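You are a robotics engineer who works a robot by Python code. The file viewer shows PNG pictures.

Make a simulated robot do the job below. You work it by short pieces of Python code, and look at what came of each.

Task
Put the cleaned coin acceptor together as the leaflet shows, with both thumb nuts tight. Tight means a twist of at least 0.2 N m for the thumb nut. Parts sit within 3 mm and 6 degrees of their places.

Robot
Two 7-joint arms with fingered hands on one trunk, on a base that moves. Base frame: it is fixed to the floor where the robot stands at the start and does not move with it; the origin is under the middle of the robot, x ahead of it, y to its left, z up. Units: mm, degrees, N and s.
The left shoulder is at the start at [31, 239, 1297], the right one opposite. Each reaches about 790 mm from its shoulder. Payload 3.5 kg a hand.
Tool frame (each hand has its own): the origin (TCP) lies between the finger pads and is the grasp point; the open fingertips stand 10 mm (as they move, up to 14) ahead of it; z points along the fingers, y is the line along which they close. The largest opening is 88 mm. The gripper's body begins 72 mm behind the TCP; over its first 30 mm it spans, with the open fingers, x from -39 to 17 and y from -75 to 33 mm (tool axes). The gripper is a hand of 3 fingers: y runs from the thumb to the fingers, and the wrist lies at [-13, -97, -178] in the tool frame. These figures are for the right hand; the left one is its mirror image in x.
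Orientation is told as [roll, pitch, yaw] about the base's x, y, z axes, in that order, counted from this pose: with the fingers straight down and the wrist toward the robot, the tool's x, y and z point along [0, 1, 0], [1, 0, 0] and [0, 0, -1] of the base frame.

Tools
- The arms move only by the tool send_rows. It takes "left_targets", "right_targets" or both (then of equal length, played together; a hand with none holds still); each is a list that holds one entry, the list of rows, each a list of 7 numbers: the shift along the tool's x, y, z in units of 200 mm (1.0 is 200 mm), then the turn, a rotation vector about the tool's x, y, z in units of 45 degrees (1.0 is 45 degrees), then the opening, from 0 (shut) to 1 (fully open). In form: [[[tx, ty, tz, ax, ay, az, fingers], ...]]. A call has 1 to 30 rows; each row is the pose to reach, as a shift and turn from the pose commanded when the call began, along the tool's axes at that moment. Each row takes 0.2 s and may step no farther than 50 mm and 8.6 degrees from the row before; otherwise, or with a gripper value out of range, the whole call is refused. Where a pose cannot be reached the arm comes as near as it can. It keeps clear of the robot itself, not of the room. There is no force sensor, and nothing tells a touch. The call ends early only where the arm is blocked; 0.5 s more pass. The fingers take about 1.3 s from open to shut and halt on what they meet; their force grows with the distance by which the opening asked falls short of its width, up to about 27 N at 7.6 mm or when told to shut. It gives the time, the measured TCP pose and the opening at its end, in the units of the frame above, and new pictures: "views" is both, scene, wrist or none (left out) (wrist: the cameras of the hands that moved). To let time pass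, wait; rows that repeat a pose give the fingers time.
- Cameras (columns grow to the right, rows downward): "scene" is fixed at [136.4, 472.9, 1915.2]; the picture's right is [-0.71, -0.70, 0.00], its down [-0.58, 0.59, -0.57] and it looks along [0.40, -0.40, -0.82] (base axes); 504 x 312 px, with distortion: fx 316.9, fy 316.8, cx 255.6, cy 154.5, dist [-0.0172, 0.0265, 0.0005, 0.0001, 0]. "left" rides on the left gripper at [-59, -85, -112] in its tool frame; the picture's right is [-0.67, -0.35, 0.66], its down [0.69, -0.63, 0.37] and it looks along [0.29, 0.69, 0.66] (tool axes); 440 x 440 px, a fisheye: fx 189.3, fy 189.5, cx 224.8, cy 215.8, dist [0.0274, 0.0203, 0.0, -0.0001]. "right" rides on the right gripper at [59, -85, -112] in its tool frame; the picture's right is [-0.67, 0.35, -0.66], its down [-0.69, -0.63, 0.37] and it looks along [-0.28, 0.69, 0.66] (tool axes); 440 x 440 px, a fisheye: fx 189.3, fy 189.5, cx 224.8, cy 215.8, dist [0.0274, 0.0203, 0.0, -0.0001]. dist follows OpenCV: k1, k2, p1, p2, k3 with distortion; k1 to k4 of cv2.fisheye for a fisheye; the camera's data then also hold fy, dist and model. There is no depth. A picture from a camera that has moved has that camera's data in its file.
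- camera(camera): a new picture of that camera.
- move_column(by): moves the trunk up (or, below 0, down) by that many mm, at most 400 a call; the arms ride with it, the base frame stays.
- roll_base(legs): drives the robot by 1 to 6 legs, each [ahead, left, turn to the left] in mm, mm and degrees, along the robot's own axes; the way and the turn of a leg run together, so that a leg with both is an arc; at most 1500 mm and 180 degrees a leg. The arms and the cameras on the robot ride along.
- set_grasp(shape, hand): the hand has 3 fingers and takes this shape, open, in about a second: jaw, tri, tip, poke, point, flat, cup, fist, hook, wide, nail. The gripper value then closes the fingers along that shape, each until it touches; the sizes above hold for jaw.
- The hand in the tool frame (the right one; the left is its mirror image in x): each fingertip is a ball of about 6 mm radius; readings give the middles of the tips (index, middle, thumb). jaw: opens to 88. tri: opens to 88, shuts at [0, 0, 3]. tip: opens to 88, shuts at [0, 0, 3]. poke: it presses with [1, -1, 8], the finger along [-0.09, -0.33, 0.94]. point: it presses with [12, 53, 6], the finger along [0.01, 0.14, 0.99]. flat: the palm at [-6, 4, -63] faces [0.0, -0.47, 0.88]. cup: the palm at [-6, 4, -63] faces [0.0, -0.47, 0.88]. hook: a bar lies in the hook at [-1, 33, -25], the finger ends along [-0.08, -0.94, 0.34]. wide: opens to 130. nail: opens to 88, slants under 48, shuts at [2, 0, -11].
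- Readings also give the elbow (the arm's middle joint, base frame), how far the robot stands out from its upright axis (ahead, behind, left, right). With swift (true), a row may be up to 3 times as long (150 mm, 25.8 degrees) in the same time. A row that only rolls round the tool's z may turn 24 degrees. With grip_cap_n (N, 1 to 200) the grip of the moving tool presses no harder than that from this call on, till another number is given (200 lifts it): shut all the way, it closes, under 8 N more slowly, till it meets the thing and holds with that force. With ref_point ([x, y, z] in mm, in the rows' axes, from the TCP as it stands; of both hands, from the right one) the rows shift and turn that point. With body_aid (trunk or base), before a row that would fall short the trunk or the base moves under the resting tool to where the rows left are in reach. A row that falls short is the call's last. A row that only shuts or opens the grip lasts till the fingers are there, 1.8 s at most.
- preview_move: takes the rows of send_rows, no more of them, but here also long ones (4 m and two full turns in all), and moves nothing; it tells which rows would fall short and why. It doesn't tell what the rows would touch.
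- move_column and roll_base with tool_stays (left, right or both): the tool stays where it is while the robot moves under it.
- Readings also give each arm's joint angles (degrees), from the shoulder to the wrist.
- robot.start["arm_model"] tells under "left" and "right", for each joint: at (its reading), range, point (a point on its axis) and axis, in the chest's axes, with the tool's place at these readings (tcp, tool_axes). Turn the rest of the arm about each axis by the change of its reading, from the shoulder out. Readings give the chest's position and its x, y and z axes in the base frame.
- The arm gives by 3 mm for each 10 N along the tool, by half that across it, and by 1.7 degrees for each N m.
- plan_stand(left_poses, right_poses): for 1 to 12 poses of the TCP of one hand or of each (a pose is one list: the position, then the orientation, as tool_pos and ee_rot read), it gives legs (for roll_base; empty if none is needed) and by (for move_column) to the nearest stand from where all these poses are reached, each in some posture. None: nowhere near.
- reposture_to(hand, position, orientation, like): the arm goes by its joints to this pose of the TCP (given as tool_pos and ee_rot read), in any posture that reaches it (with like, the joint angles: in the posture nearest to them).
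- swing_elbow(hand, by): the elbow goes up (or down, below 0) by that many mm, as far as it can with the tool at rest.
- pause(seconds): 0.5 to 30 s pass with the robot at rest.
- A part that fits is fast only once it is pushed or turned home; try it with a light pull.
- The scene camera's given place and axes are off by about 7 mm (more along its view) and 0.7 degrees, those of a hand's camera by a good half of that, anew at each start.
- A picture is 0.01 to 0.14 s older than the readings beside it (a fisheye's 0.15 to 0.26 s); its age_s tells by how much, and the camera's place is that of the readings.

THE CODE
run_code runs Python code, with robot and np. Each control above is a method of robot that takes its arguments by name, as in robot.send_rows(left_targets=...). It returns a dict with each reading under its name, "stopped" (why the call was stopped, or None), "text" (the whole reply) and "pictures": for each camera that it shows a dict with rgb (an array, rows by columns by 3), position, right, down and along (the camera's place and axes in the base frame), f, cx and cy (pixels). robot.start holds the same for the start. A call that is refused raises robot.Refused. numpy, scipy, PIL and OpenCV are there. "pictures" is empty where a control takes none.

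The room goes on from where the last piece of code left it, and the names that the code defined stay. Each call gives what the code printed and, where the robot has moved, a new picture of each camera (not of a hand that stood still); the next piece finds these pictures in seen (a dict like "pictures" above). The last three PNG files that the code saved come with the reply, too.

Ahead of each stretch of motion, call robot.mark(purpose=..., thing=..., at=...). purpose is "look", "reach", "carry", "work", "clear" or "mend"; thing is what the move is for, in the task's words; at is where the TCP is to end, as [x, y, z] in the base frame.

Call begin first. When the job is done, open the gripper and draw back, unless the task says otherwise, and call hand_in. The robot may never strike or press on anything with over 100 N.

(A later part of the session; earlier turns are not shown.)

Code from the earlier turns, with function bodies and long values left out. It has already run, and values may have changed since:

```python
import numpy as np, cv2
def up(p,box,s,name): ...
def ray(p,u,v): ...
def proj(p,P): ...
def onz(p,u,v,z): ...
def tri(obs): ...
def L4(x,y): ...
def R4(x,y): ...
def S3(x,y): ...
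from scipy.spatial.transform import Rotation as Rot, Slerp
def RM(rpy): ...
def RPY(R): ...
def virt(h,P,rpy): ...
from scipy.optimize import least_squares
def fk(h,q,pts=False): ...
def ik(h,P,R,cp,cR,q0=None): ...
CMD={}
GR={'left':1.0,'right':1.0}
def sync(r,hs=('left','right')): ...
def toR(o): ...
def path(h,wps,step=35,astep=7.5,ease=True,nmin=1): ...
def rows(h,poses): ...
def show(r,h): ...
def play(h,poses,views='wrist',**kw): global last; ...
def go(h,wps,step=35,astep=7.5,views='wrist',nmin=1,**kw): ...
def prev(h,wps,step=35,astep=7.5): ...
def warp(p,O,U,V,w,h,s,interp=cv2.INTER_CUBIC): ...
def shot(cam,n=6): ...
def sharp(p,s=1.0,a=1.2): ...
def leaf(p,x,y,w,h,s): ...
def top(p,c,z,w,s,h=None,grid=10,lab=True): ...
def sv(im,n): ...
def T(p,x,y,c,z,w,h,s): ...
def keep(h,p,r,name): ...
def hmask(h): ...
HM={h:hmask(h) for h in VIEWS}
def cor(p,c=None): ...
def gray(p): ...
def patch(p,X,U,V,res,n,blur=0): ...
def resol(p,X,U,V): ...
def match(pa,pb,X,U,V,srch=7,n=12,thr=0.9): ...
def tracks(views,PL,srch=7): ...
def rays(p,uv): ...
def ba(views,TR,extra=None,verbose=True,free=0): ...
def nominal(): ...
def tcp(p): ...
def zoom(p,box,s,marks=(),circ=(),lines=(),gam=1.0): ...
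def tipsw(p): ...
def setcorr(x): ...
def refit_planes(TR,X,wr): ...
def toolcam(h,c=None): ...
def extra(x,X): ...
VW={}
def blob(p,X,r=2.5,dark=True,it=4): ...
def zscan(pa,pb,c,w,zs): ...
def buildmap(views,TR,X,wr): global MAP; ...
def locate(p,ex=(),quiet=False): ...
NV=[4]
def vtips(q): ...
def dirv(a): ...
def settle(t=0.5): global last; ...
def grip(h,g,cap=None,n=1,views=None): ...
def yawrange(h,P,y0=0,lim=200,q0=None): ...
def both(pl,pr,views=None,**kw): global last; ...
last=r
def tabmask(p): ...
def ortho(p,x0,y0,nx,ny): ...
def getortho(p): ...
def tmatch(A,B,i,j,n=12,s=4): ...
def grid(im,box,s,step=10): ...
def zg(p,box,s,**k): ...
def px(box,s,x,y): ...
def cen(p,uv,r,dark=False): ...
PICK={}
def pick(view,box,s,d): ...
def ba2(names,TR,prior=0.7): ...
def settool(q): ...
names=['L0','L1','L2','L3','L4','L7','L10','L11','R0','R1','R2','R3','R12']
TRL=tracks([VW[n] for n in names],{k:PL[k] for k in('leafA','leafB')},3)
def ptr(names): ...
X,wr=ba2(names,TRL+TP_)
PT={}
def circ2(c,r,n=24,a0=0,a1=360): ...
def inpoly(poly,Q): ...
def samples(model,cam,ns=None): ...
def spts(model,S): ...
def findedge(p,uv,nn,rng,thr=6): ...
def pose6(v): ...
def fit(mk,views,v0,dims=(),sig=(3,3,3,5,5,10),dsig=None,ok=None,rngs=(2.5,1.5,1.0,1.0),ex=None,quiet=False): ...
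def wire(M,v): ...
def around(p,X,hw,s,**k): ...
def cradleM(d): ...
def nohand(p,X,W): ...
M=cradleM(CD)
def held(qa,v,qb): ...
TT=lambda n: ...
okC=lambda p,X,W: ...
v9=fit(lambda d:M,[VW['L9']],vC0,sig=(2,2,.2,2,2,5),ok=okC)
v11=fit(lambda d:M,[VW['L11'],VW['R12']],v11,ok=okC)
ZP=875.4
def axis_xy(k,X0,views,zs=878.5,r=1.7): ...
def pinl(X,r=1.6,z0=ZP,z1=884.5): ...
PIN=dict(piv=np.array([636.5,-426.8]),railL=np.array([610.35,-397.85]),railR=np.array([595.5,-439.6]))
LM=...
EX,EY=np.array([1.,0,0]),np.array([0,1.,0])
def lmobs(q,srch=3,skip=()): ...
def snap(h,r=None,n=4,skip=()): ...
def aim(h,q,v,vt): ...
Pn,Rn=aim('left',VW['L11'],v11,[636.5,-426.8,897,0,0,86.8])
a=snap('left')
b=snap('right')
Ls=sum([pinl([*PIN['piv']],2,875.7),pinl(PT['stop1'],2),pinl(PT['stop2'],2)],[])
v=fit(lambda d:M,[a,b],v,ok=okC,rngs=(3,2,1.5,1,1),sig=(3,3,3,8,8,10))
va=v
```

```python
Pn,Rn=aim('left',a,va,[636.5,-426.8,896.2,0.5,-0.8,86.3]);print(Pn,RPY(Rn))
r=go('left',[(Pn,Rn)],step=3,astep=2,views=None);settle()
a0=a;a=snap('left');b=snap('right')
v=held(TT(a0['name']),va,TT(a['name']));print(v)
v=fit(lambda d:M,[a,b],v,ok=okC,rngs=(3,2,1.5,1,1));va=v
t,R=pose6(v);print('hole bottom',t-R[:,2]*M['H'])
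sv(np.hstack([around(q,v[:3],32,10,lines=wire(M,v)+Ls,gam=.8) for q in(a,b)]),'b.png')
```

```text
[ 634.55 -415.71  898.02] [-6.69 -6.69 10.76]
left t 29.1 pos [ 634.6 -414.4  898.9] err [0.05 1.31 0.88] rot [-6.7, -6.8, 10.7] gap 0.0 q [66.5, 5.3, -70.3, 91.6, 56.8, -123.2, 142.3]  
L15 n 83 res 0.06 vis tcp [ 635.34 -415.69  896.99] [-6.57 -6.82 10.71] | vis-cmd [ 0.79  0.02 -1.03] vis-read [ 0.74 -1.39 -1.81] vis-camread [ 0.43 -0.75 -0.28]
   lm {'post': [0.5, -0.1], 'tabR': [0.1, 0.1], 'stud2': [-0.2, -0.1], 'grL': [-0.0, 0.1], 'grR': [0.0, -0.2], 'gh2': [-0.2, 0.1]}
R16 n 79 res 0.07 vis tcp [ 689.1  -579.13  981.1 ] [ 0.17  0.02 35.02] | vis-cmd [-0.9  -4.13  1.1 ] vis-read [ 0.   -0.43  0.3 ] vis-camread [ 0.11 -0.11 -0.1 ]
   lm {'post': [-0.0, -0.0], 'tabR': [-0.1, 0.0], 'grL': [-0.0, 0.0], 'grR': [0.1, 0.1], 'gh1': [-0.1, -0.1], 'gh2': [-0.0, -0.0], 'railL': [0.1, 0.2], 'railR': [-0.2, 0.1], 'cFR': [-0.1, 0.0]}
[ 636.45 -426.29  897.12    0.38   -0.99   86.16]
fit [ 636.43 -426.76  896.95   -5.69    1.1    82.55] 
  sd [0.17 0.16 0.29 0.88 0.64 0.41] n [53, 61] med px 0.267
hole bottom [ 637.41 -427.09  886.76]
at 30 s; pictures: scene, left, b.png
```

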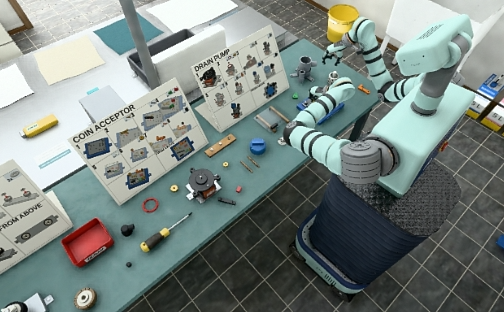

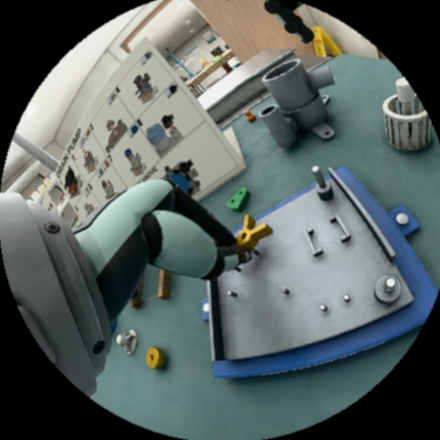

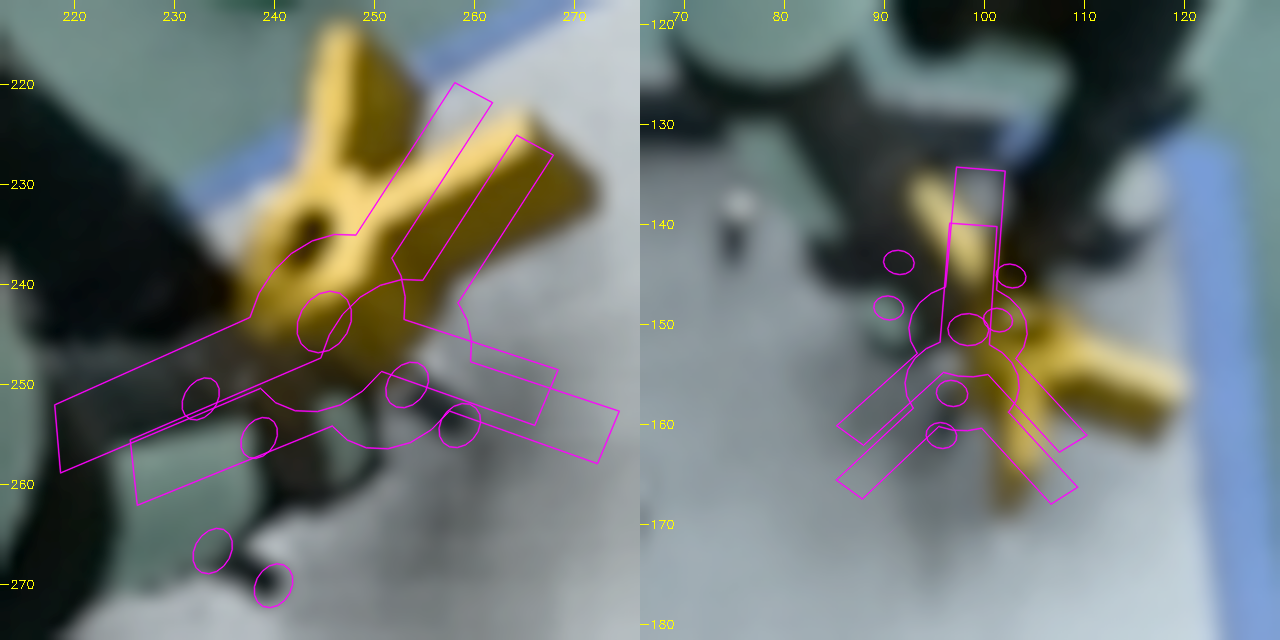

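```python
print(last['left_fingertips'],last['left_finger_gap'])
best=[]
for yw in(112,120,128):
    v=np.array([641.5,-424.5,897,0,0,yw])
    v=fit(lambda d:M,[a,b],v,ok=okC,rngs=(4,3,2,1.5,1,1),sig=(4,4,3,10,10,10));best.append(v)
v=best[1];va=v
sv(np.hstack([around(q,v[:3],32,10,lines=wire(M,v)+Ls,gam=.7,circ=[(t,6) for t in vtips(a)[::2]]) for q in(a,b)]),'b.png')
sv(np.hstack([around(q,v[:3],45,8,gam=.5) for q in(a,b)]),'a.png')
print('in tool',a['TR'].T@(v[:3]-a['TP']),vtips(a))
```

```text
[[-0.8, 7.0, 3.5], [6.2, -1.6, -48.7], [-3.7, -5.2, 2.4]] 0.0
fit [ 642.47 -423.32  896.05    7.95    8.77  110.94] 
  sd [0.16 0.17 0.24 0.58 0.66 0.45] n [52, 76] med px 0.222
fit [ 642.68 -423.02  895.63    8.69    7.79  111.76] 
  sd [0.14 0.15 0.22 0.52 0.57 0.38] n [49, 74] med px 0.20400000000000001
fit [ 641.16 -426.62  899.62   -1.38   -2.86  131.34] 
  sd [0.16 0.15 0.24 0.62 0.71 0.42] n [52, 63] med px 0.273
in tool [-8.28  5.65  3.02] [array([ 642.78, -415.49,  894.46]), array([ 626.03, -405.5 ,  944.14]), array([ 631.23, -420.48,  894.43])]
at 30 s; pictures: b.png, a.png
```

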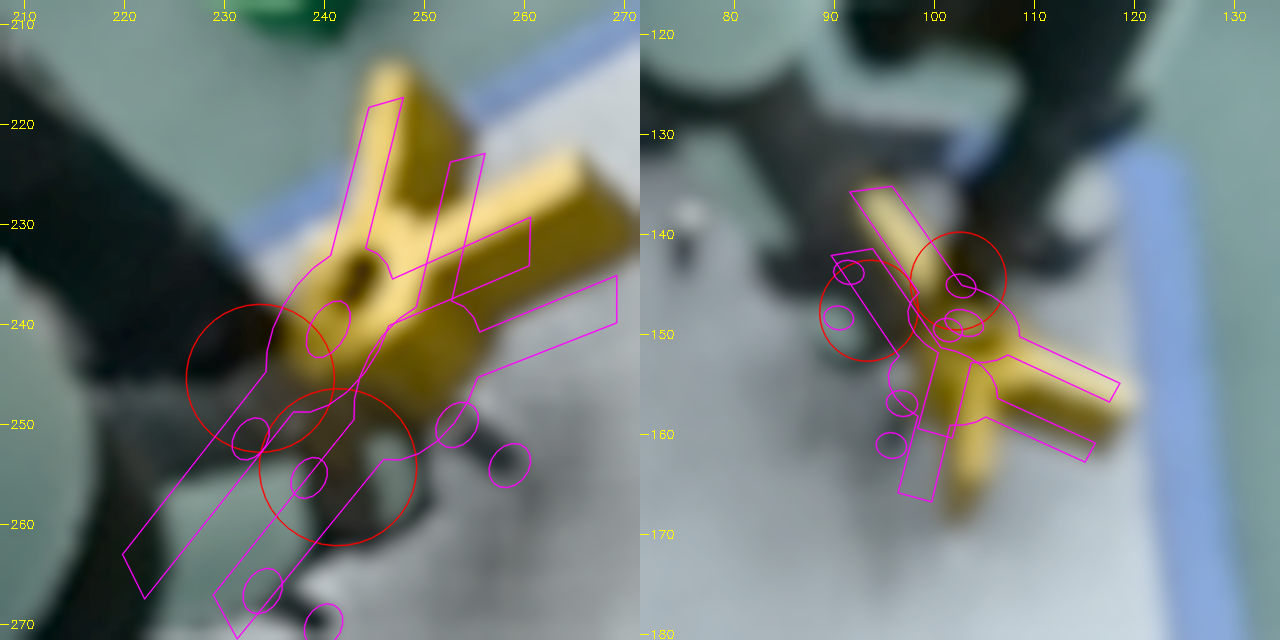

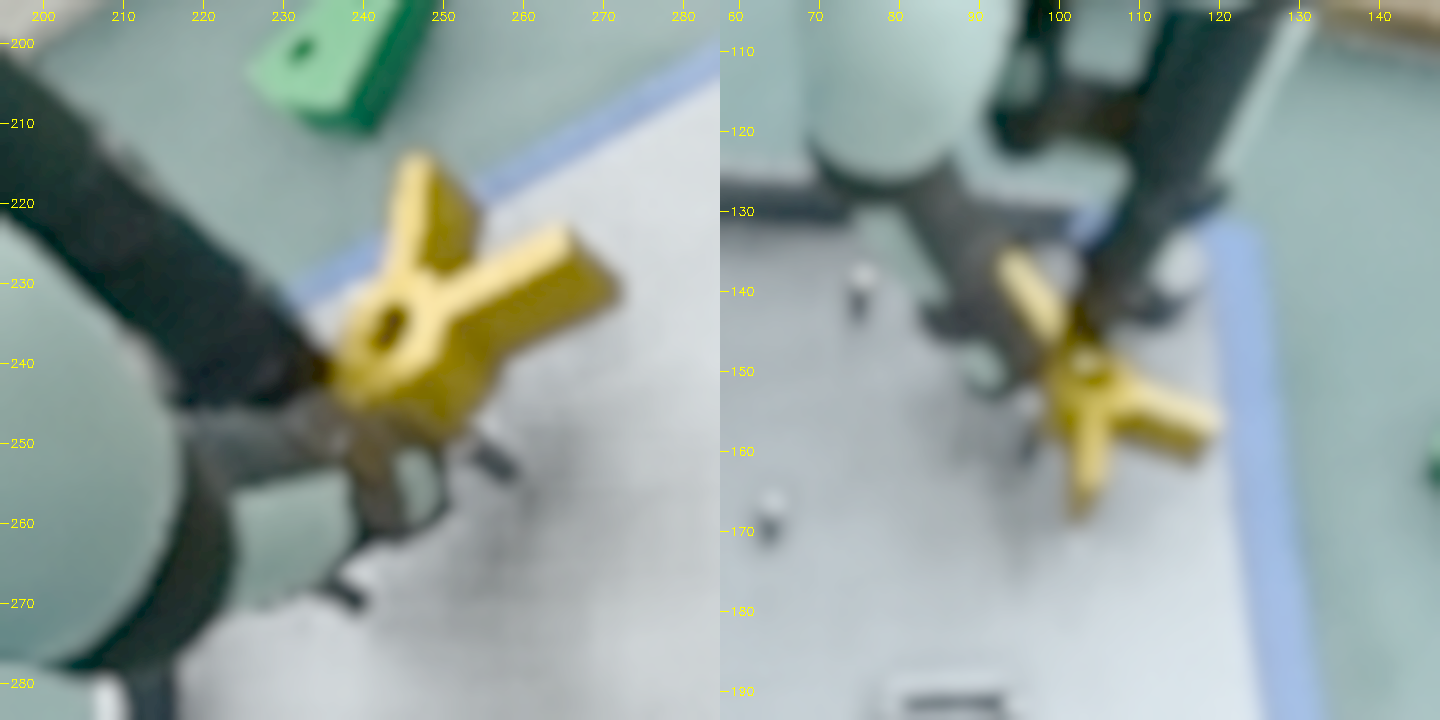

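```python
def pnp(obs,v0):
    def f(v):
        t,R=pose6(v);return np.concatenate([proj(p,R@np.array(X_,float)+t)-uv for p,X_,uv in obs])
    s=least_squares(f,v0);print('pnp',s.x,np.abs(s.fun).max().round(2));return s.x
A1=dirv(180+38.75)*20;A2=dirv(180-38.75)*20
v=pnp([(a,[0,0,0],(243.6,235.3)),(b,[0,0,0],(103.5,148.7)),(a,A1,(246.8,214.5)),(a,A2,(265,224.3)),(b,A1,(119.5,155.7)),(b,A2,(103.3,163.5)),(b,[25,0,0],(94.3,136))],[641.5,-424.5,897,0,0,120])
v=fit(lambda d:M,[a,b],v,ok=okC,rngs=(1.5,1,1),sig=(4,4,3,10,10,10));va=v
sv(np.hstack([around(q,v[:3],32,10,lines=wire(M,v),gam=.7,circ=[(t,6) for t in vtips(a)[::2]]) for q in(a,b)]),'b.png')
t,R=pose6(v);print('tips in part frame',[R.T@(x_-t) for x_ in vtips(a)[::2]])
for n,vv in(('L9',v9),('L11',v11)):
    t,R=pose6(vv);print(n,[R.T@(x_-t) for x_ in vtips(VW[n])[::2]])
```

```text
pnp [ 643.1  -427.94  899.23    5.28    0.05  118.63] 1.44
fit [ 644.31 -427.13  897.26    5.69    0.43  119.89] 
  sd [0.11 0.1  0.16 0.36 0.47 0.27] n [70, 81] med px 0.165
tips in part frame [array([10.87, -4.72, -2.26]), array([12.3 ,  7.72, -3.52])]
L9 [array([ 9.49, -6.66, -4.36]), array([11.14,  5.85, -1.27])]
L11 [array([10.67, -4.55, -3.26]), array([11.09,  8.18, -2.29])]
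at 30 s; pictures: b.png
```

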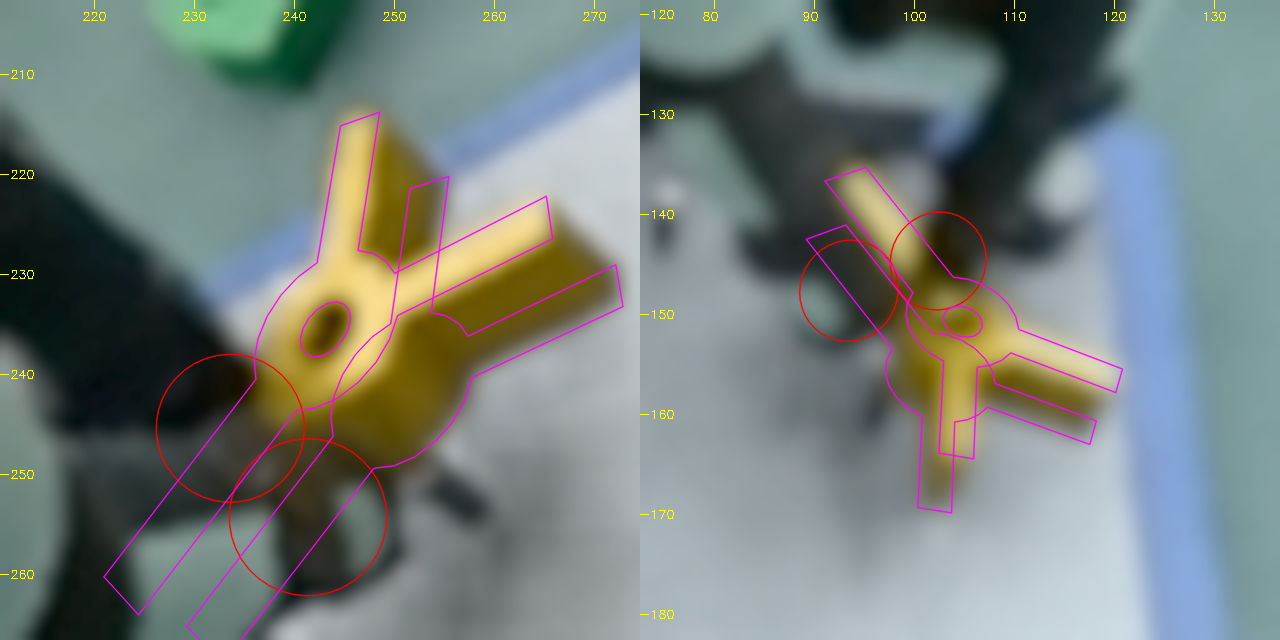

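```python
def fitbest(Mx,views,v,ok,dy=(-24,-12,0,12,24),piv=(0,0,0),**k):
    out=[]
    for d in dy:
        t,R=pose6(v);Rz=Rot.from_euler('z',d,degrees=True).as_matrix();c=t+R@np.array(piv,float)
        v1=np.r_[c+Rz@(t-c),v[3],v[4],v[5]+d]
        v1=fit(lambda d_:Mx,views,v1,ok=ok,rngs=(3,2,1.5,1,1),sig=(3,3,2,6,6,10),quiet=True)
        sc=0
        t,R=pose6(v1)
        for p in views:
            S=samples(Mx,R.T@(p['position']-t));X_,T_=spts(Mx,S);m=ok(p,X_,X_@R.T+t);X_,T_=X_[m],T_[m]
            uv=proj(p,X_@R.T+t);tt=proj(p,(X_+.1*T_)@R.T+t)-uv;nn=np.c_[tt[:,1],-tt[:,0]];nn/=np.linalg.norm(nn,axis=1)[:,None]
            off,w=findedge(p,uv,nn,1.0);sc+=np.mean(w*np.exp(-off**2/.3))
        out.append((sc,v1))
    out.sort(key=lambda z:-z[0]);print('scores',[round(o[0],2) for o in out],'best',out[0][1]);return out[0][1]
r=grip('left',0.0,cap=6);r=settle(1.0);print(r['left_fingertips'],r['left_finger_gap'])
a0=a;a=snap('left');b=snap('right')
va=fitbest(M,[a,b],held(TT(a0['name']),va,TT(a['name'])),okC,piv=(11,0,0));v=va
sv(np.hstack([around(q,v[:3],32,10,lines=wire(M,v),gam=.7,circ=[(t,6) for t in vtips(a)[::2]]) for q in(a,b)]),'b.png')
t,R=pose6(v);print('tips in part frame',[R.T@(x_-t) for x_ in vtips(a)[::2]])
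```

```text
left t 30.2 pos [ 634.7 -414.3  898.8] err [0.15 1.41 0.78] rot [-6.6, -6.8, 10.7] gap 0.0 q [66.5, 5.3, -70.3, 91.6, 56.8, -123.2, 142.3]  
   tips [[-2.3, 6.4, 3.9], [6.2, -1.6, -48.7], [0.3, -5.7, 1.5]]
[[-2.4, 5.8, 4.6], [6.2, -1.6, -48.7], [1.6, -6.3, 2.6]] 0.0
L17 n 83 res 0.06 vis tcp [ 635.39 -415.62  896.99] [-6.55 -6.86 10.69] | vis-cmd [ 0.84  0.09 -1.04] vis-read [ 0.69 -1.32 -1.91] vis-camread [ 0.45 -0.7  -0.32]
   lm {'post': [0.3, -0.0], 'tabR': [0.1, 0.1], 'stud2': [-0.2, -0.2], 'grL': [-0.0, 0.1], 'grR': [0.1, -0.3], 'gh2': [-0.1, 0.1]}
R18 n 79 res 0.07 vis tcp [ 689.14 -579.14  981.09] [ 0.18  0.02 35.03] | vis-cmd [-0.86 -4.14  1.09] vis-read [ 0.04 -0.34  0.29] vis-camread [ 0.16 -0.02 -0.1 ]
   lm {'post': [-0.1, -0.1], 'tabR': [-0.1, 0.0], 'grL': [0.0, 0.1], 'grR': [0.1, 0.1], 'gh1': [-0.1, -0.1], 'gh2': [0.0, 0.0], 'railR': [-0.2, 0.1], 'cFR': [-0.0, 0.0]}
scores [np.float64(0.69), np.float64(0.62), np.float64(0.55), np.float64(0.49), np.float64(0.43)] best [ 639.05 -429.69  898.18   -4.35   -4.29   96.99]
tips in part frame [array([11.52, -4.08, -5.97]), array([14.92,  8.34, -5.21])]
at 31 s; pictures: scene, b.png
```

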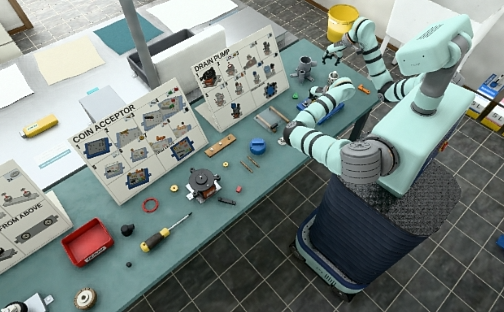

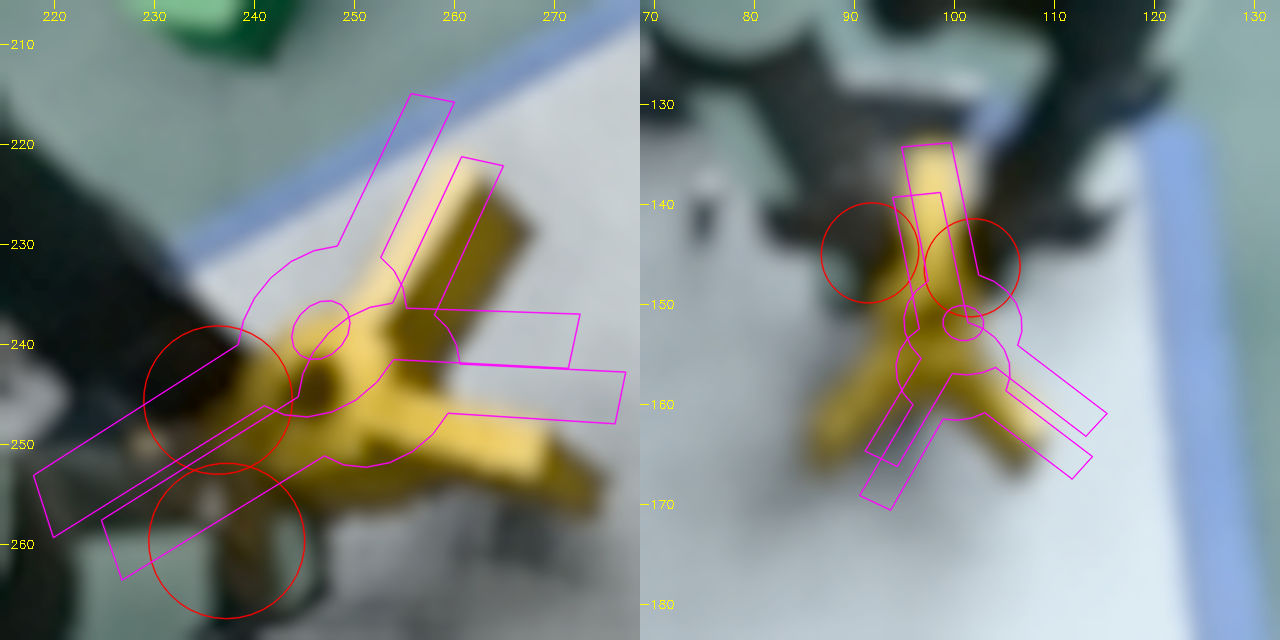

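```python
va=fitbest(M,[a,b],np.array([635.3,-427.5,896.5,0,-3,83]),okC,dy=(-6,0,6),piv=(11,0,0));v=va
sv(np.hstack([around(q,v[:3],32,10,lines=wire(M,v)+Ls[:2],gam=.7) for q in(a,b)]),'b.png')
t,R=pose6(v);print('tips in part frame',[R.T@(x_-t) for x_ in vtips(a)[::2]],'hole bottom',t-R[:,2]*M['H'])
```

```text
scores [np.float64(1.45), np.float64(1.42), np.float64(0.66)] best [ 635.9  -426.91  896.13   -2.71   -1.61   85.56]
tips in part frame [array([ 9.96, -5.28, -3.25]), array([10.83,  7.57, -2.59])] hole bottom [ 636.41 -426.66  885.9 ]
at 31 s; pictures: b.png
```

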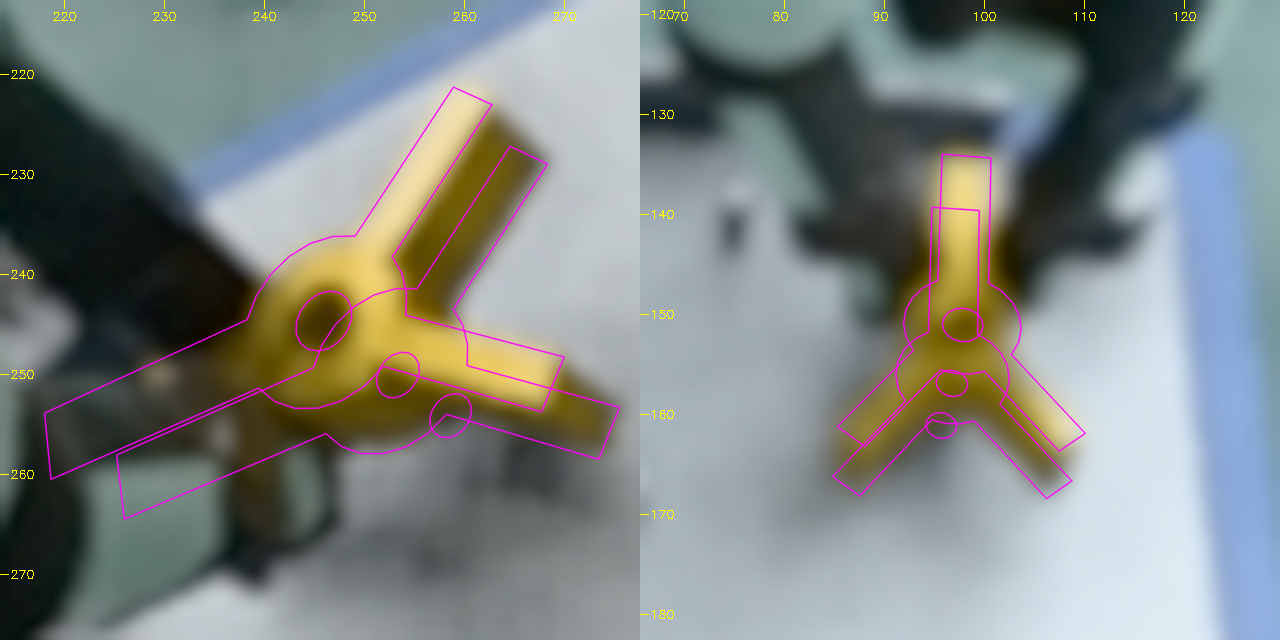

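```python
def check(h,Mx,v,qprev,ok,s=10,hw=32,Ls=(),other=True,**k):
    q=snap(h);views=[q]+([snap('right' if h=='left' else 'left')] if other else [])
    vp=held((qprev['TP'],qprev['TR']),v,(q['TP'],q['TR']));print('expected',vp)
    v2=fitbest(Mx,views,vp,ok,**k)
    sv(np.hstack([around(p,v2[:3],hw,s,lines=wire(Mx,v2)+list(Ls),gam=.7) for p in views]),'b.png')
    print('tips',last[h+'_fingertips'],last[h+'_finger_gap'])
    return q,v2
r=go('left',[(CMD['left'][0]+[0.1,0,-5],None)],step=2.5,views=None);settle()
a,va=check('left',M,va,a,okC,Ls=Ls[:2],dy=(-8,0,8),piv=(11,0,0))
```

```text
left t 32.2 pos [ 635.1 -415.2  891.6] err [ 0.45  0.51 -1.42] rot [-6.6, -6.8, 10.6] gap 0.0 q [66.3, 5.2, -70.9, 91.0, 56.0, -122.2, 142.0]  
L19 n 82 res 0.07 vis tcp [ 635.07 -415.62  891.65] [-6.55 -6.83 10.67] | vis-cmd [ 0.43  0.09 -1.37] vis-read [ 0.17 -0.62 -0.15] vis-camread [ 2.46 -0.42  0.65]
   lm {'post': [0.3, -0.2], 'tabR': [-0.0, 0.2], 'grL': [-0.1, -0.0], 'grR': [-0.0, -0.4], 'gh2': [-0.2, 0.0]}
R20 n 78 res 0.07 vis tcp [ 689.05 -579.02  981.25] [ 0.17  0.02 35.03] | vis-cmd [-0.95 -4.02  1.25] vis-read [ 0.05 -0.32  0.35] vis-camread [ 0.14  0.02 -0.06]
   lm {'post': [-0.0, -0.0], 'tabR': [-0.1, 0.1], 'grL': [0.0, 0.0], 'grR': [0.1, 0.0], 'gh1': [-0.1, 0.0], 'gh2': [0.0, 0.1], 'railR': [-0.3, 0.1], 'cFR': [0.0, -0.0]}
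expected [ 635.58 -426.9   890.79   -2.68   -1.6    85.54]
scores [np.float64(1.58), np.float64(0.81), np.float64(0.68)] best [ 637.37 -427.11  891.21    0.15   -2.09   94.47]
tips [[-1.1, 7.3, 3.8], [6.2, -1.6, -48.7], [-0.2, -7.5, 3.3]] 0.0
at 33 s; pictures: scene, left, b.png
```

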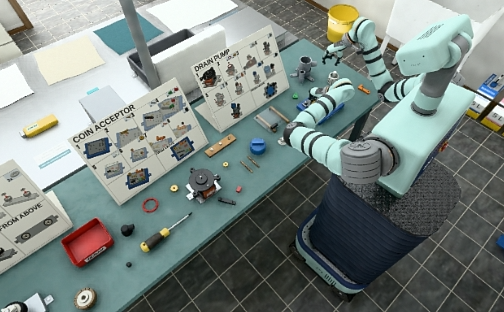

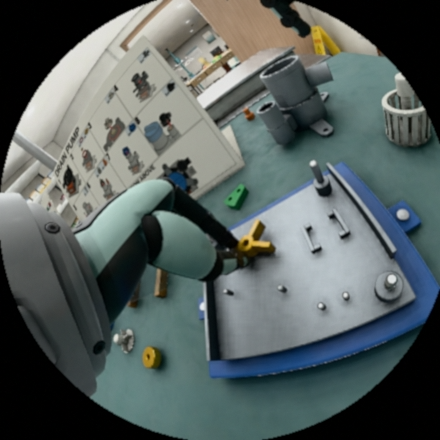

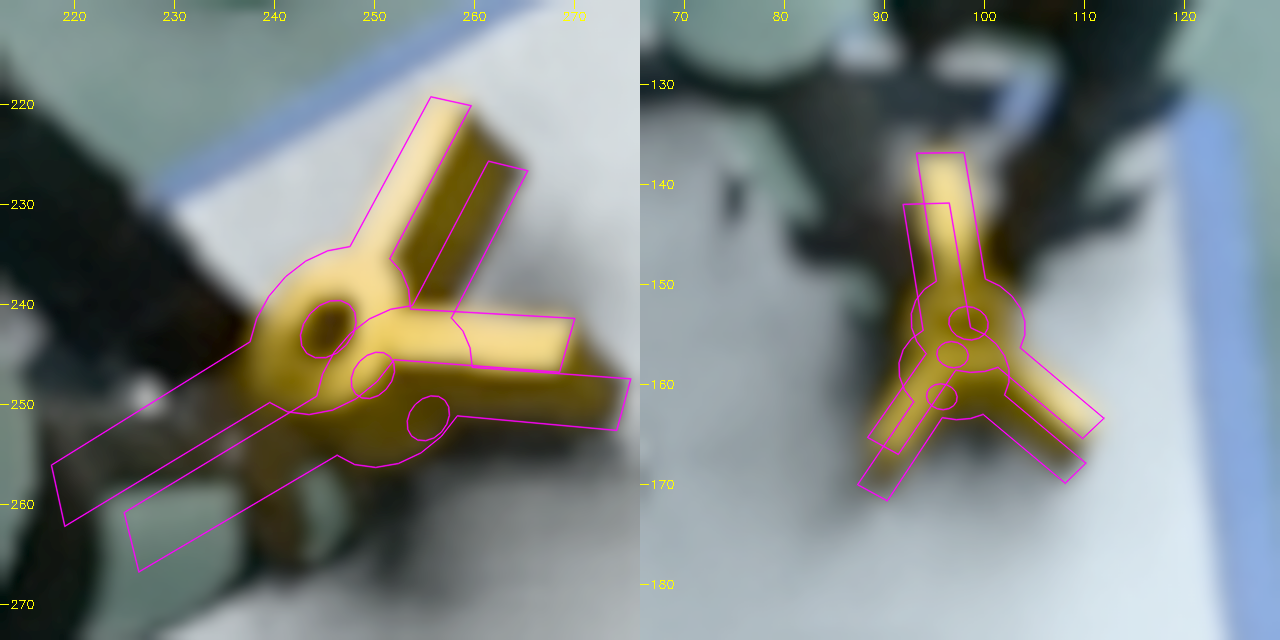

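```python
Pn,Rn=aim('left',a,va,[636.8,-426.9,886.0,0.1,-1,87.5]);print(Pn,RPY(Rn))
r=go('left',[(Pn,Rn)],step=2.5,astep=3,views=None);settle()
a,va=check('left',M,va,a,okC,Ls=Ls,dy=(-8,0,8))
```

```text
[ 635.48 -415.3   887.59] [-7.79 -6.62  3.92]
left t 33.7 pos [ 635.8 -414.6  888.3] err [0.32 0.7  0.71] rot [-7.7, -6.7, 3.8] gap 0.0 q [67.1, 9.0, -73.0, 94.0, 52.7, -112.4, 134.5]  
L21 n 81 res 0.07 vis tcp [ 634.83 -415.19  888.73] [-7.53 -6.65  3.78] | vis-cmd [-0.66  0.1   1.15] vis-read [-1.07 -0.59  0.43] vis-camread [0.2  0.84 1.12]
   lm {'post': [0.1, -0.2], 'tabR': [-0.2, -0.1], 'stud2': [0.0, 0.1], 'gh2': [-0.1, 0.0]}
R22 n 78 res 0.06 vis tcp [ 688.78 -579.    981.26] [ 0.18  0.01 35.02] | vis-cmd [-1.22 -4.    1.26] vis-read [-0.92 -1.    0.16] vis-camread [ 0.15 -0.08 -0.17]
   lm {'post': [-0.0, -0.0], 'tabR': [-0.1, 0.1], 'grL': [0.1, 0.0], 'grR': [0.0, -0.0], 'gh1': [-0.1, -0.0], 'gh2': [0.0, 0.1], 'railR': [-0.3, 0.0], 'cFR': [0.1, 0.0]}
expected [ 635.71 -426.88  888.49    0.23   -1.11   87.46]
scores [np.float64(1.55), np.float64(1.55), np.float64(0.79)] best [ 637.4  -426.97  887.64    1.77   -0.94   92.37]
tips [[-1.1, 7.3, 3.8], [6.2, -1.6, -48.7], [-1.7, -7.2, 2.5]] 0.0
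at 34 s; pictures: scene, left, b.png
```

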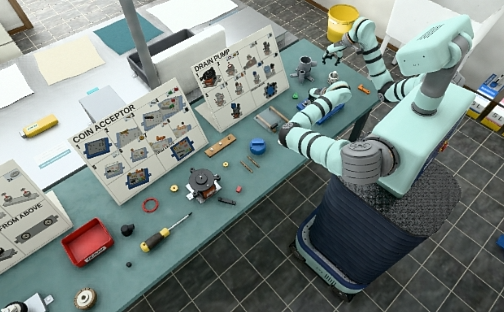

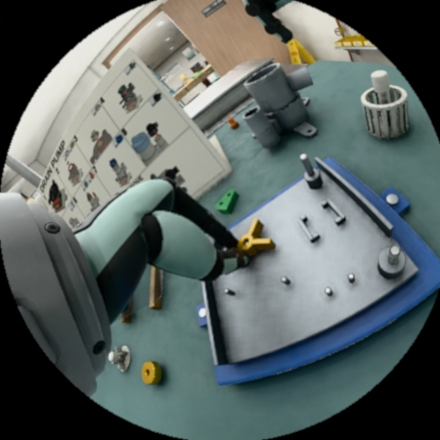

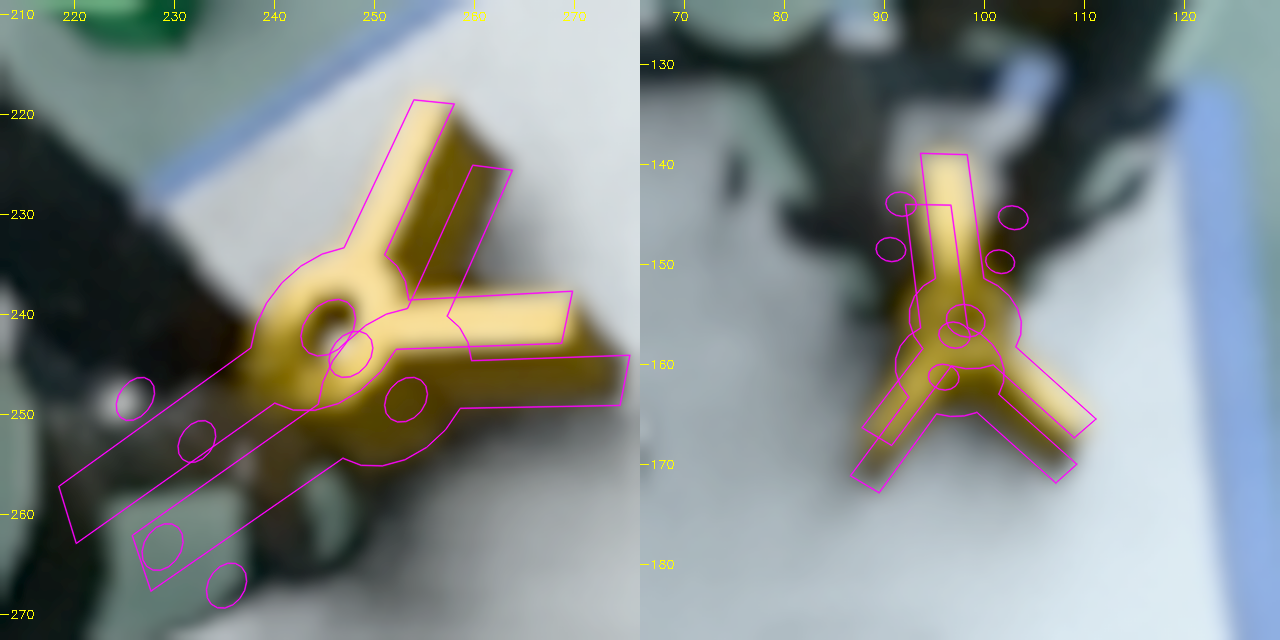

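```python
r=go('left',[(CMD['left'][0]+[0.3,0,1.8],None)],step=2.5,views=None);settle()
a,va=check('left',M,va,a,okC,Ls=Ls,dy=(-8,0,8))
```

```text
left t 34.5 pos [ 636.  -414.5  888.4] err [ 0.22  0.8  -0.99] rot [-7.6, -6.6, 3.8] gap 0.0 q [67.1, 9.0, -72.9, 94.1, 52.9, -112.5, 134.5]  
L23 n 81 res 0.07 vis tcp [ 635.09 -415.16  888.63] [-7.51 -6.65  3.86] | vis-cmd [-0.69  0.13 -0.75] vis-read [-1.01 -0.56  0.23] vis-camread [0.38 0.89 1.03]
   lm {'post': [0.2, -0.2], 'tabR': [-0.2, -0.1], 'stud2': [0.0, 0.1], 'gh2': [-0.0, -0.1]}
R24 n 78 res 0.07 vis tcp [ 689.02 -579.02  981.29] [ 0.16  0.01 35.04] | vis-cmd [-0.98 -4.02  1.29] vis-read [-0.88 -1.02  0.29] vis-camread [ 0.2   0.02 -0.14]
   lm {'post': [-0.0, 0.1], 'tabR': [-0.1, 0.0], 'grL': [0.0, 0.0], 'grR': [0.0, 0.1], 'gh1': [-0.1, -0.0], 'gh2': [0.0, 0.0], 'railR': [-0.2, 0.1], 'cFR': [0.0, -0.0]}
expected [ 637.68 -426.94  887.54    1.77   -0.96   92.45]
scores [np.float64(1.58), np.float64(1.56), np.float64(1.52)] best [ 637.34 -427.03  887.99    2.08   -1.34   91.89]
tips [[-1.1, 7.3, 3.8], [6.2, -1.6, -48.7], [-1.7, -7.2, 2.5]] 0.0
at 35 s; pictures: scene, b.png
```

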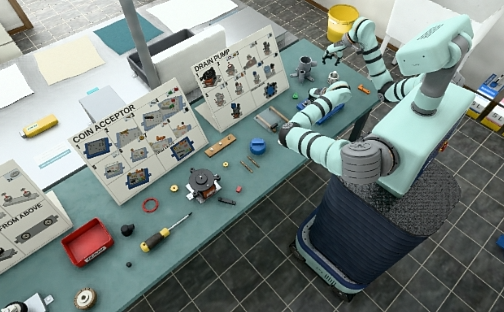

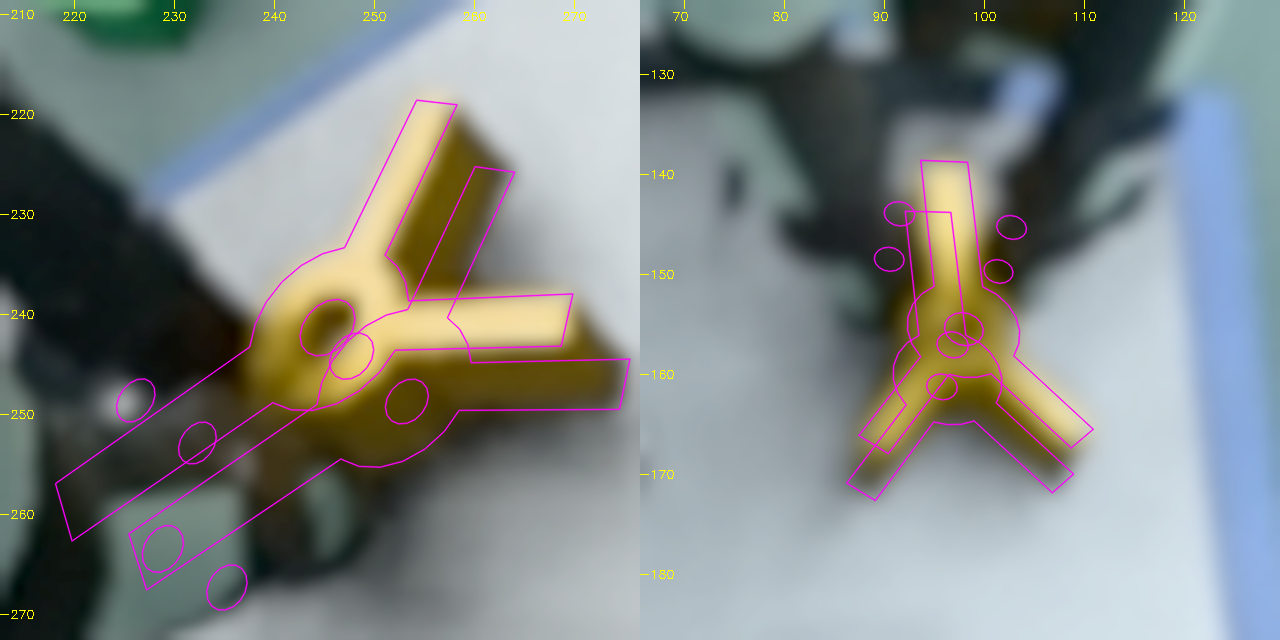

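```python
r=go('left',[(CMD['left'][0]+[1.3,-0.1,0.2],None)],step=2.5,views=None);settle()
a,va=check('left',M,va,a,okC,Ls=Ls,dy=(-8,-4,0))
```

```text
left t 35.5 pos [ 636.5 -414.7  889.5] err [-0.58  0.7  -0.09] rot [-7.7, -6.7, 3.9] gap 0.0 q [67.1, 9.0, -72.9, 93.9, 52.8, -112.3, 134.3]  
L25 n 81 res 0.07 vis tcp [ 635.98 -415.22  888.85] [-7.52 -6.61  3.85] | vis-cmd [-1.1   0.17 -0.73] vis-read [-0.62 -0.52 -0.65] vis-camread [-0.44  0.04  0.79]
   lm {'post': [0.1, -0.2], 'tabR': [-0.2, -0.2], 'stud2': [0.0, 0.1]}
R26 n 78 res 0.06 vis tcp [ 688.89 -579.01  981.25] [ 0.17 -0.01 35.03] | vis-cmd [-1.11 -4.01  1.25] vis-read [-0.91 -1.01  0.15] vis-camread [ 0.16 -0.08 -0.18]
   lm {'post': [0.0, -0.0], 'tabR': [-0.1, 0.0], 'grL': [0.1, 0.1], 'grR': [-0.0, 0.1], 'gh1': [-0.1, 0.0], 'gh2': [-0.1, 0.0], 'railR': [-0.3, 0.1], 'cFR': [0.1, -0.0]}
expected [ 638.23 -427.09  888.21    2.12   -1.33   91.88]
scores [np.float64(1.59), np.float64(1.59), np.float64(1.58)] best [ 637.55 -426.88  887.7     1.31   -1.18   88.81]
tips [[-1.1, 7.3, 3.8], [6.2, -1.6, -48.7], [-0.7, -6.8, 3.1]] 0.0
at 36 s; pictures: scene, b.png
```

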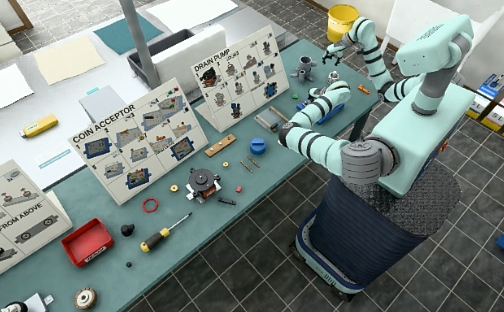

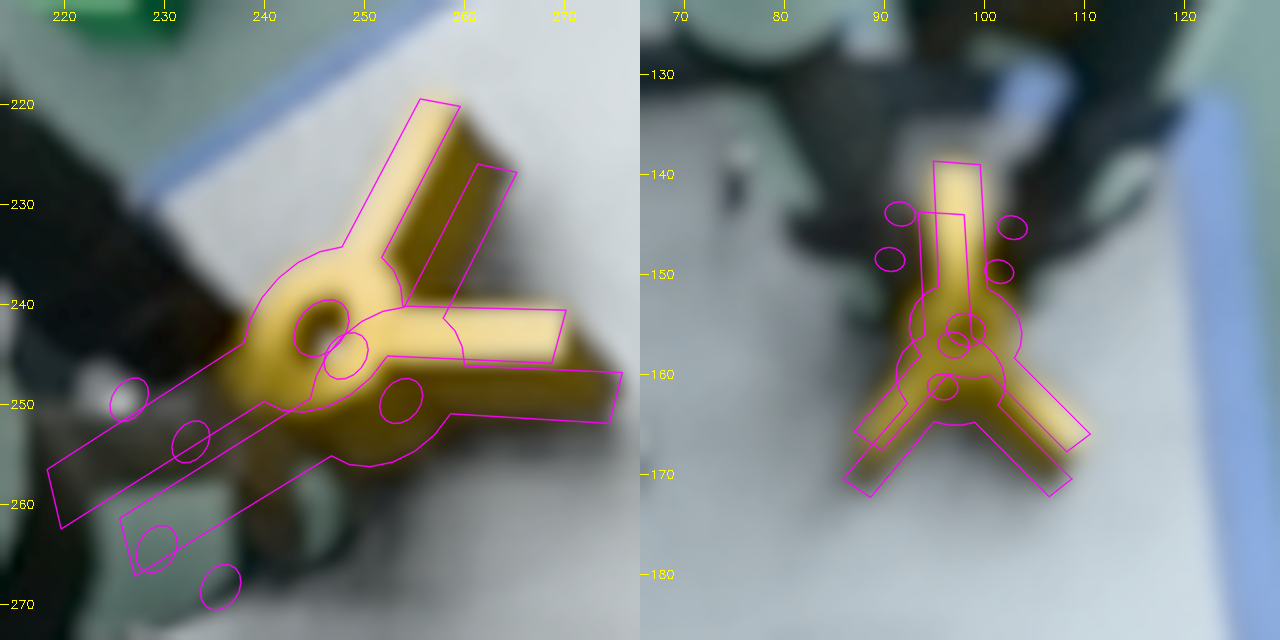

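```python
robot.mark(purpose='clear',thing='coin cradle (brass fork)',at=[632,-410,945])
r=grip('left',0.15,n=2)
P0,R0c=CMD['left']
r=go('left',[(P0+[0,0,18],R0c),([632,-410,945],[0,0,0])],step=14,astep=4,views=None);settle()
a=snap('left');b=snap('right')
okall=lambda p,X,W:nohand(p,X,W)|(p['hand']=='left')
va=fitbest(M,[a,b],va,lambda p,X,W:np.ones(len(X),bool),dy=(-5,0,5))
sv(np.hstack([around(p,va[:3],32,10,lines=wire(M,va),gam=.8) for p in (a,b)]),'b.png')
cp=np.array(last['chest position']);cR=np.array(last['chest axes']).T
for yw in(-60.6,119.4):
    prev('left',[([620,-250,965],[0,0,yw*.2]),([565,60,955],[0,0,yw*.85]),([560,173,920],[0,0,yw]),([560,173,862],[0,0,yw])],step=40,astep=8)
```

```text
left t 37.7 pos [ 637.3 -415.1  889.2] err [ 0.22  0.3  -0.39] rot [-7.7, -6.7, 3.9] gap 17.4 q [67.2, 9.1, -72.8, 94.0, 52.9, -112.4, 134.3]  
   tips [[-0.3, 12.7, 2.3], [7.4, -2.7, -40.4], [0.4, -14.8, 1.9]]
left t 39.4 pos [ 630.8 -409.6  943.9] err [-1.2  0.4 -1.1] rot [-0.1, 0.0, 0.2] gap 13.0 q [73.1, 8.1, -64.8, 93.9, 72.8, -126.1, 130.8]  
L27 n 72 res 0.07 vis tcp [ 632.46 -410.19  943.52] [ 0.02 -0.01  0.27] | vis-cmd [ 0.46 -0.19 -1.48] vis-read [ 1.56 -0.59 -0.28] vis-camread [ 0.03 -0.5   0.25]
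   lm {'post': [0.2, -0.0], 'tabR': [0.0, -0.0], 'stud2': [-0.1, -0.3], 'grL': [0.1, -0.0], 'grR': [0.1, -0.1], 'gh2': [-0.1, 0.2], 'cFR': [-0.0, 0.1]}
R28 n 78 res 0.07 vis tcp [ 689.03 -578.75  981.17] [ 0.18  0.01 35.03] | vis-cmd [-0.97 -3.75  1.17] vis-read [-0.07 -1.55 -0.03] vis-camread [ 0.14 -0.03 -0.12]
   lm {'post': [0.0, -0.0], 'tabR': [-0.1, 0.1], 'grL': [0.0, 0.2], 'grR': [-0.1, 0.3], 'gh1': [-0.0, -0.0], 'gh2': [-0.0, 0.0], 'railL': [0.1, 0.0], 'railR': [-0.2, -0.0], 'cFR': [0.1, -0.2]}
scores [np.float64(1.54), np.float64(1.53), np.float64(1.52)] best [ 637.44 -426.95  886.89   -0.01   -0.42   85.63]
every row is in reach
left fingertips at the last pose, as now bent (base frame): [[566.0, 162.0, 857.0], [564.0, 179.0, 900.0], [553.0, 185.0, 857.0]]
left hand would fall short: row 9, 10, 11, 12, 13, 14, 15, 16, 17, 18, 19, 20 (row 9: joint 3, 7 at its end (1 is at the shoulder); short by 31.0 mm and 7.0 degrees; another posture of the arm reaches the last pose; with body_aid the robot looks for a place from which the rows are in reach)
left fingertips at the last pose, as now bent (base frame): [[553.0, 184.0, 857.0], [555.0, 167.0, 900.0], [566.0, 161.0, 857.0]]
at 40 s; pictures: scene, left, b.png
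```

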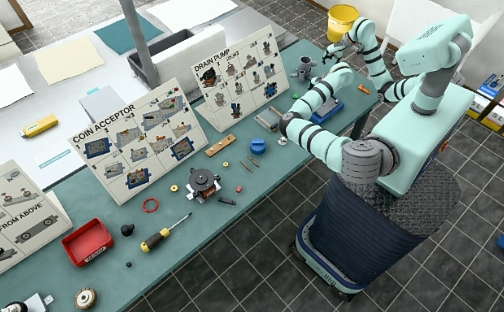

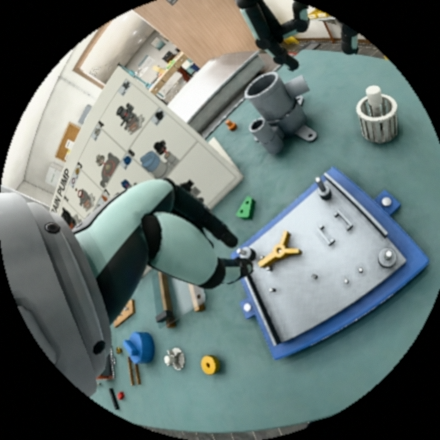

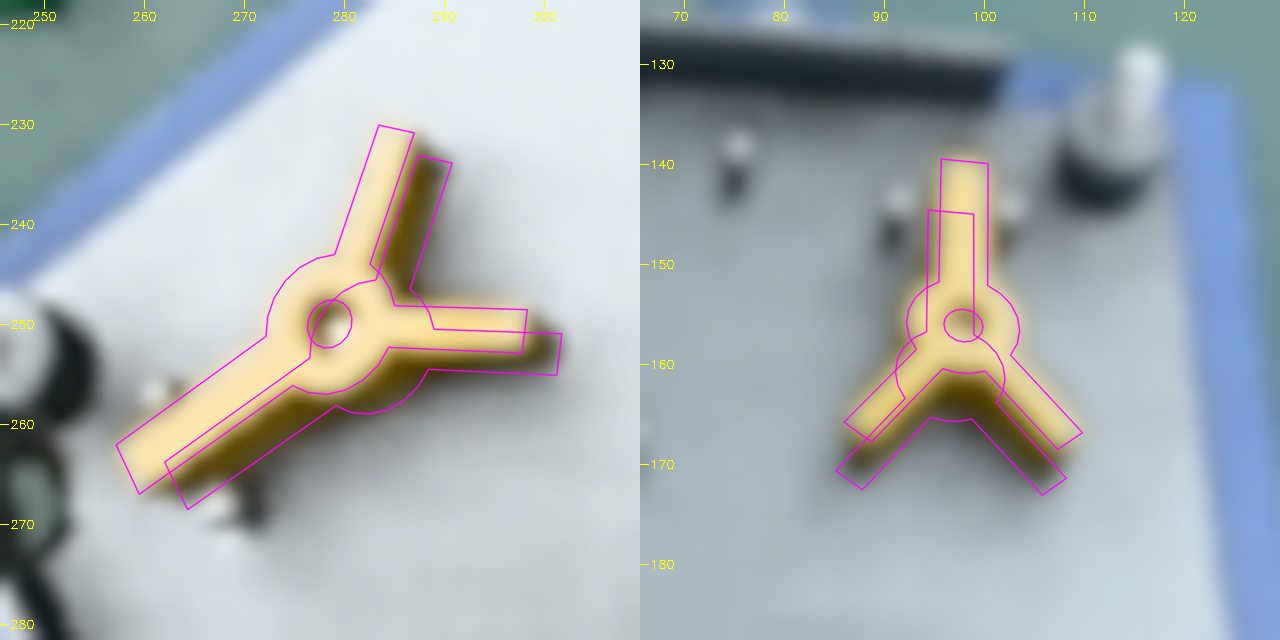

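```python
robot.mark(purpose='reach',thing='coin rail (dark bar)',at=[560,173,862])
r=robot.set_grasp(shape='tri',hand='left');last=r;GR['left']=1.0;print(r['left_fingertips'])
r=go('left',[([620,-250,965],[0,0,-12],0.7),([565,60,955],[0,0,-51],0.35),([558,170,915],[0,0,-60.6],0.33)],step=38,views=None);settle();print(last['left_elbow'],last['left_fingertips'])
a=snap('left')
sv(np.hstack([top(sharp(VW[n]),[562,165],859.5,110,6.5,grid=10) for n in('L4',a['name'])]),'a.png')
```

```text
[[-7.2, 48.5, 1.3], [7.8, 43.9, 3.6], [0.5, -50.3, 1.3]]
left t 45.4 pos [557.2 171.7 912.7] err [-0.8  1.7 -2.3] rot [0.0, 0.0, -60.3] gap 30.2 q [0.5, 97.6, -20.7, 94.2, 153.5, -59.2, -65.7]  
[258.3, 242.1, 1217.2] [[-6.9, 20.6, 3.3], [7.8, 21.0, 2.9], [-0.2, -21.5, 2.7]]
L29 n 38 res 0.08 vis tcp [557.92 172.37 913.23] [ -0.06   0.09 -60.39] | vis-cmd [-0.08  2.37 -1.77] vis-read [0.72 0.77 0.43] vis-camread [ 0.27 -0.52  0.55]
at 46 s; pictures: scene, left, a.png
```

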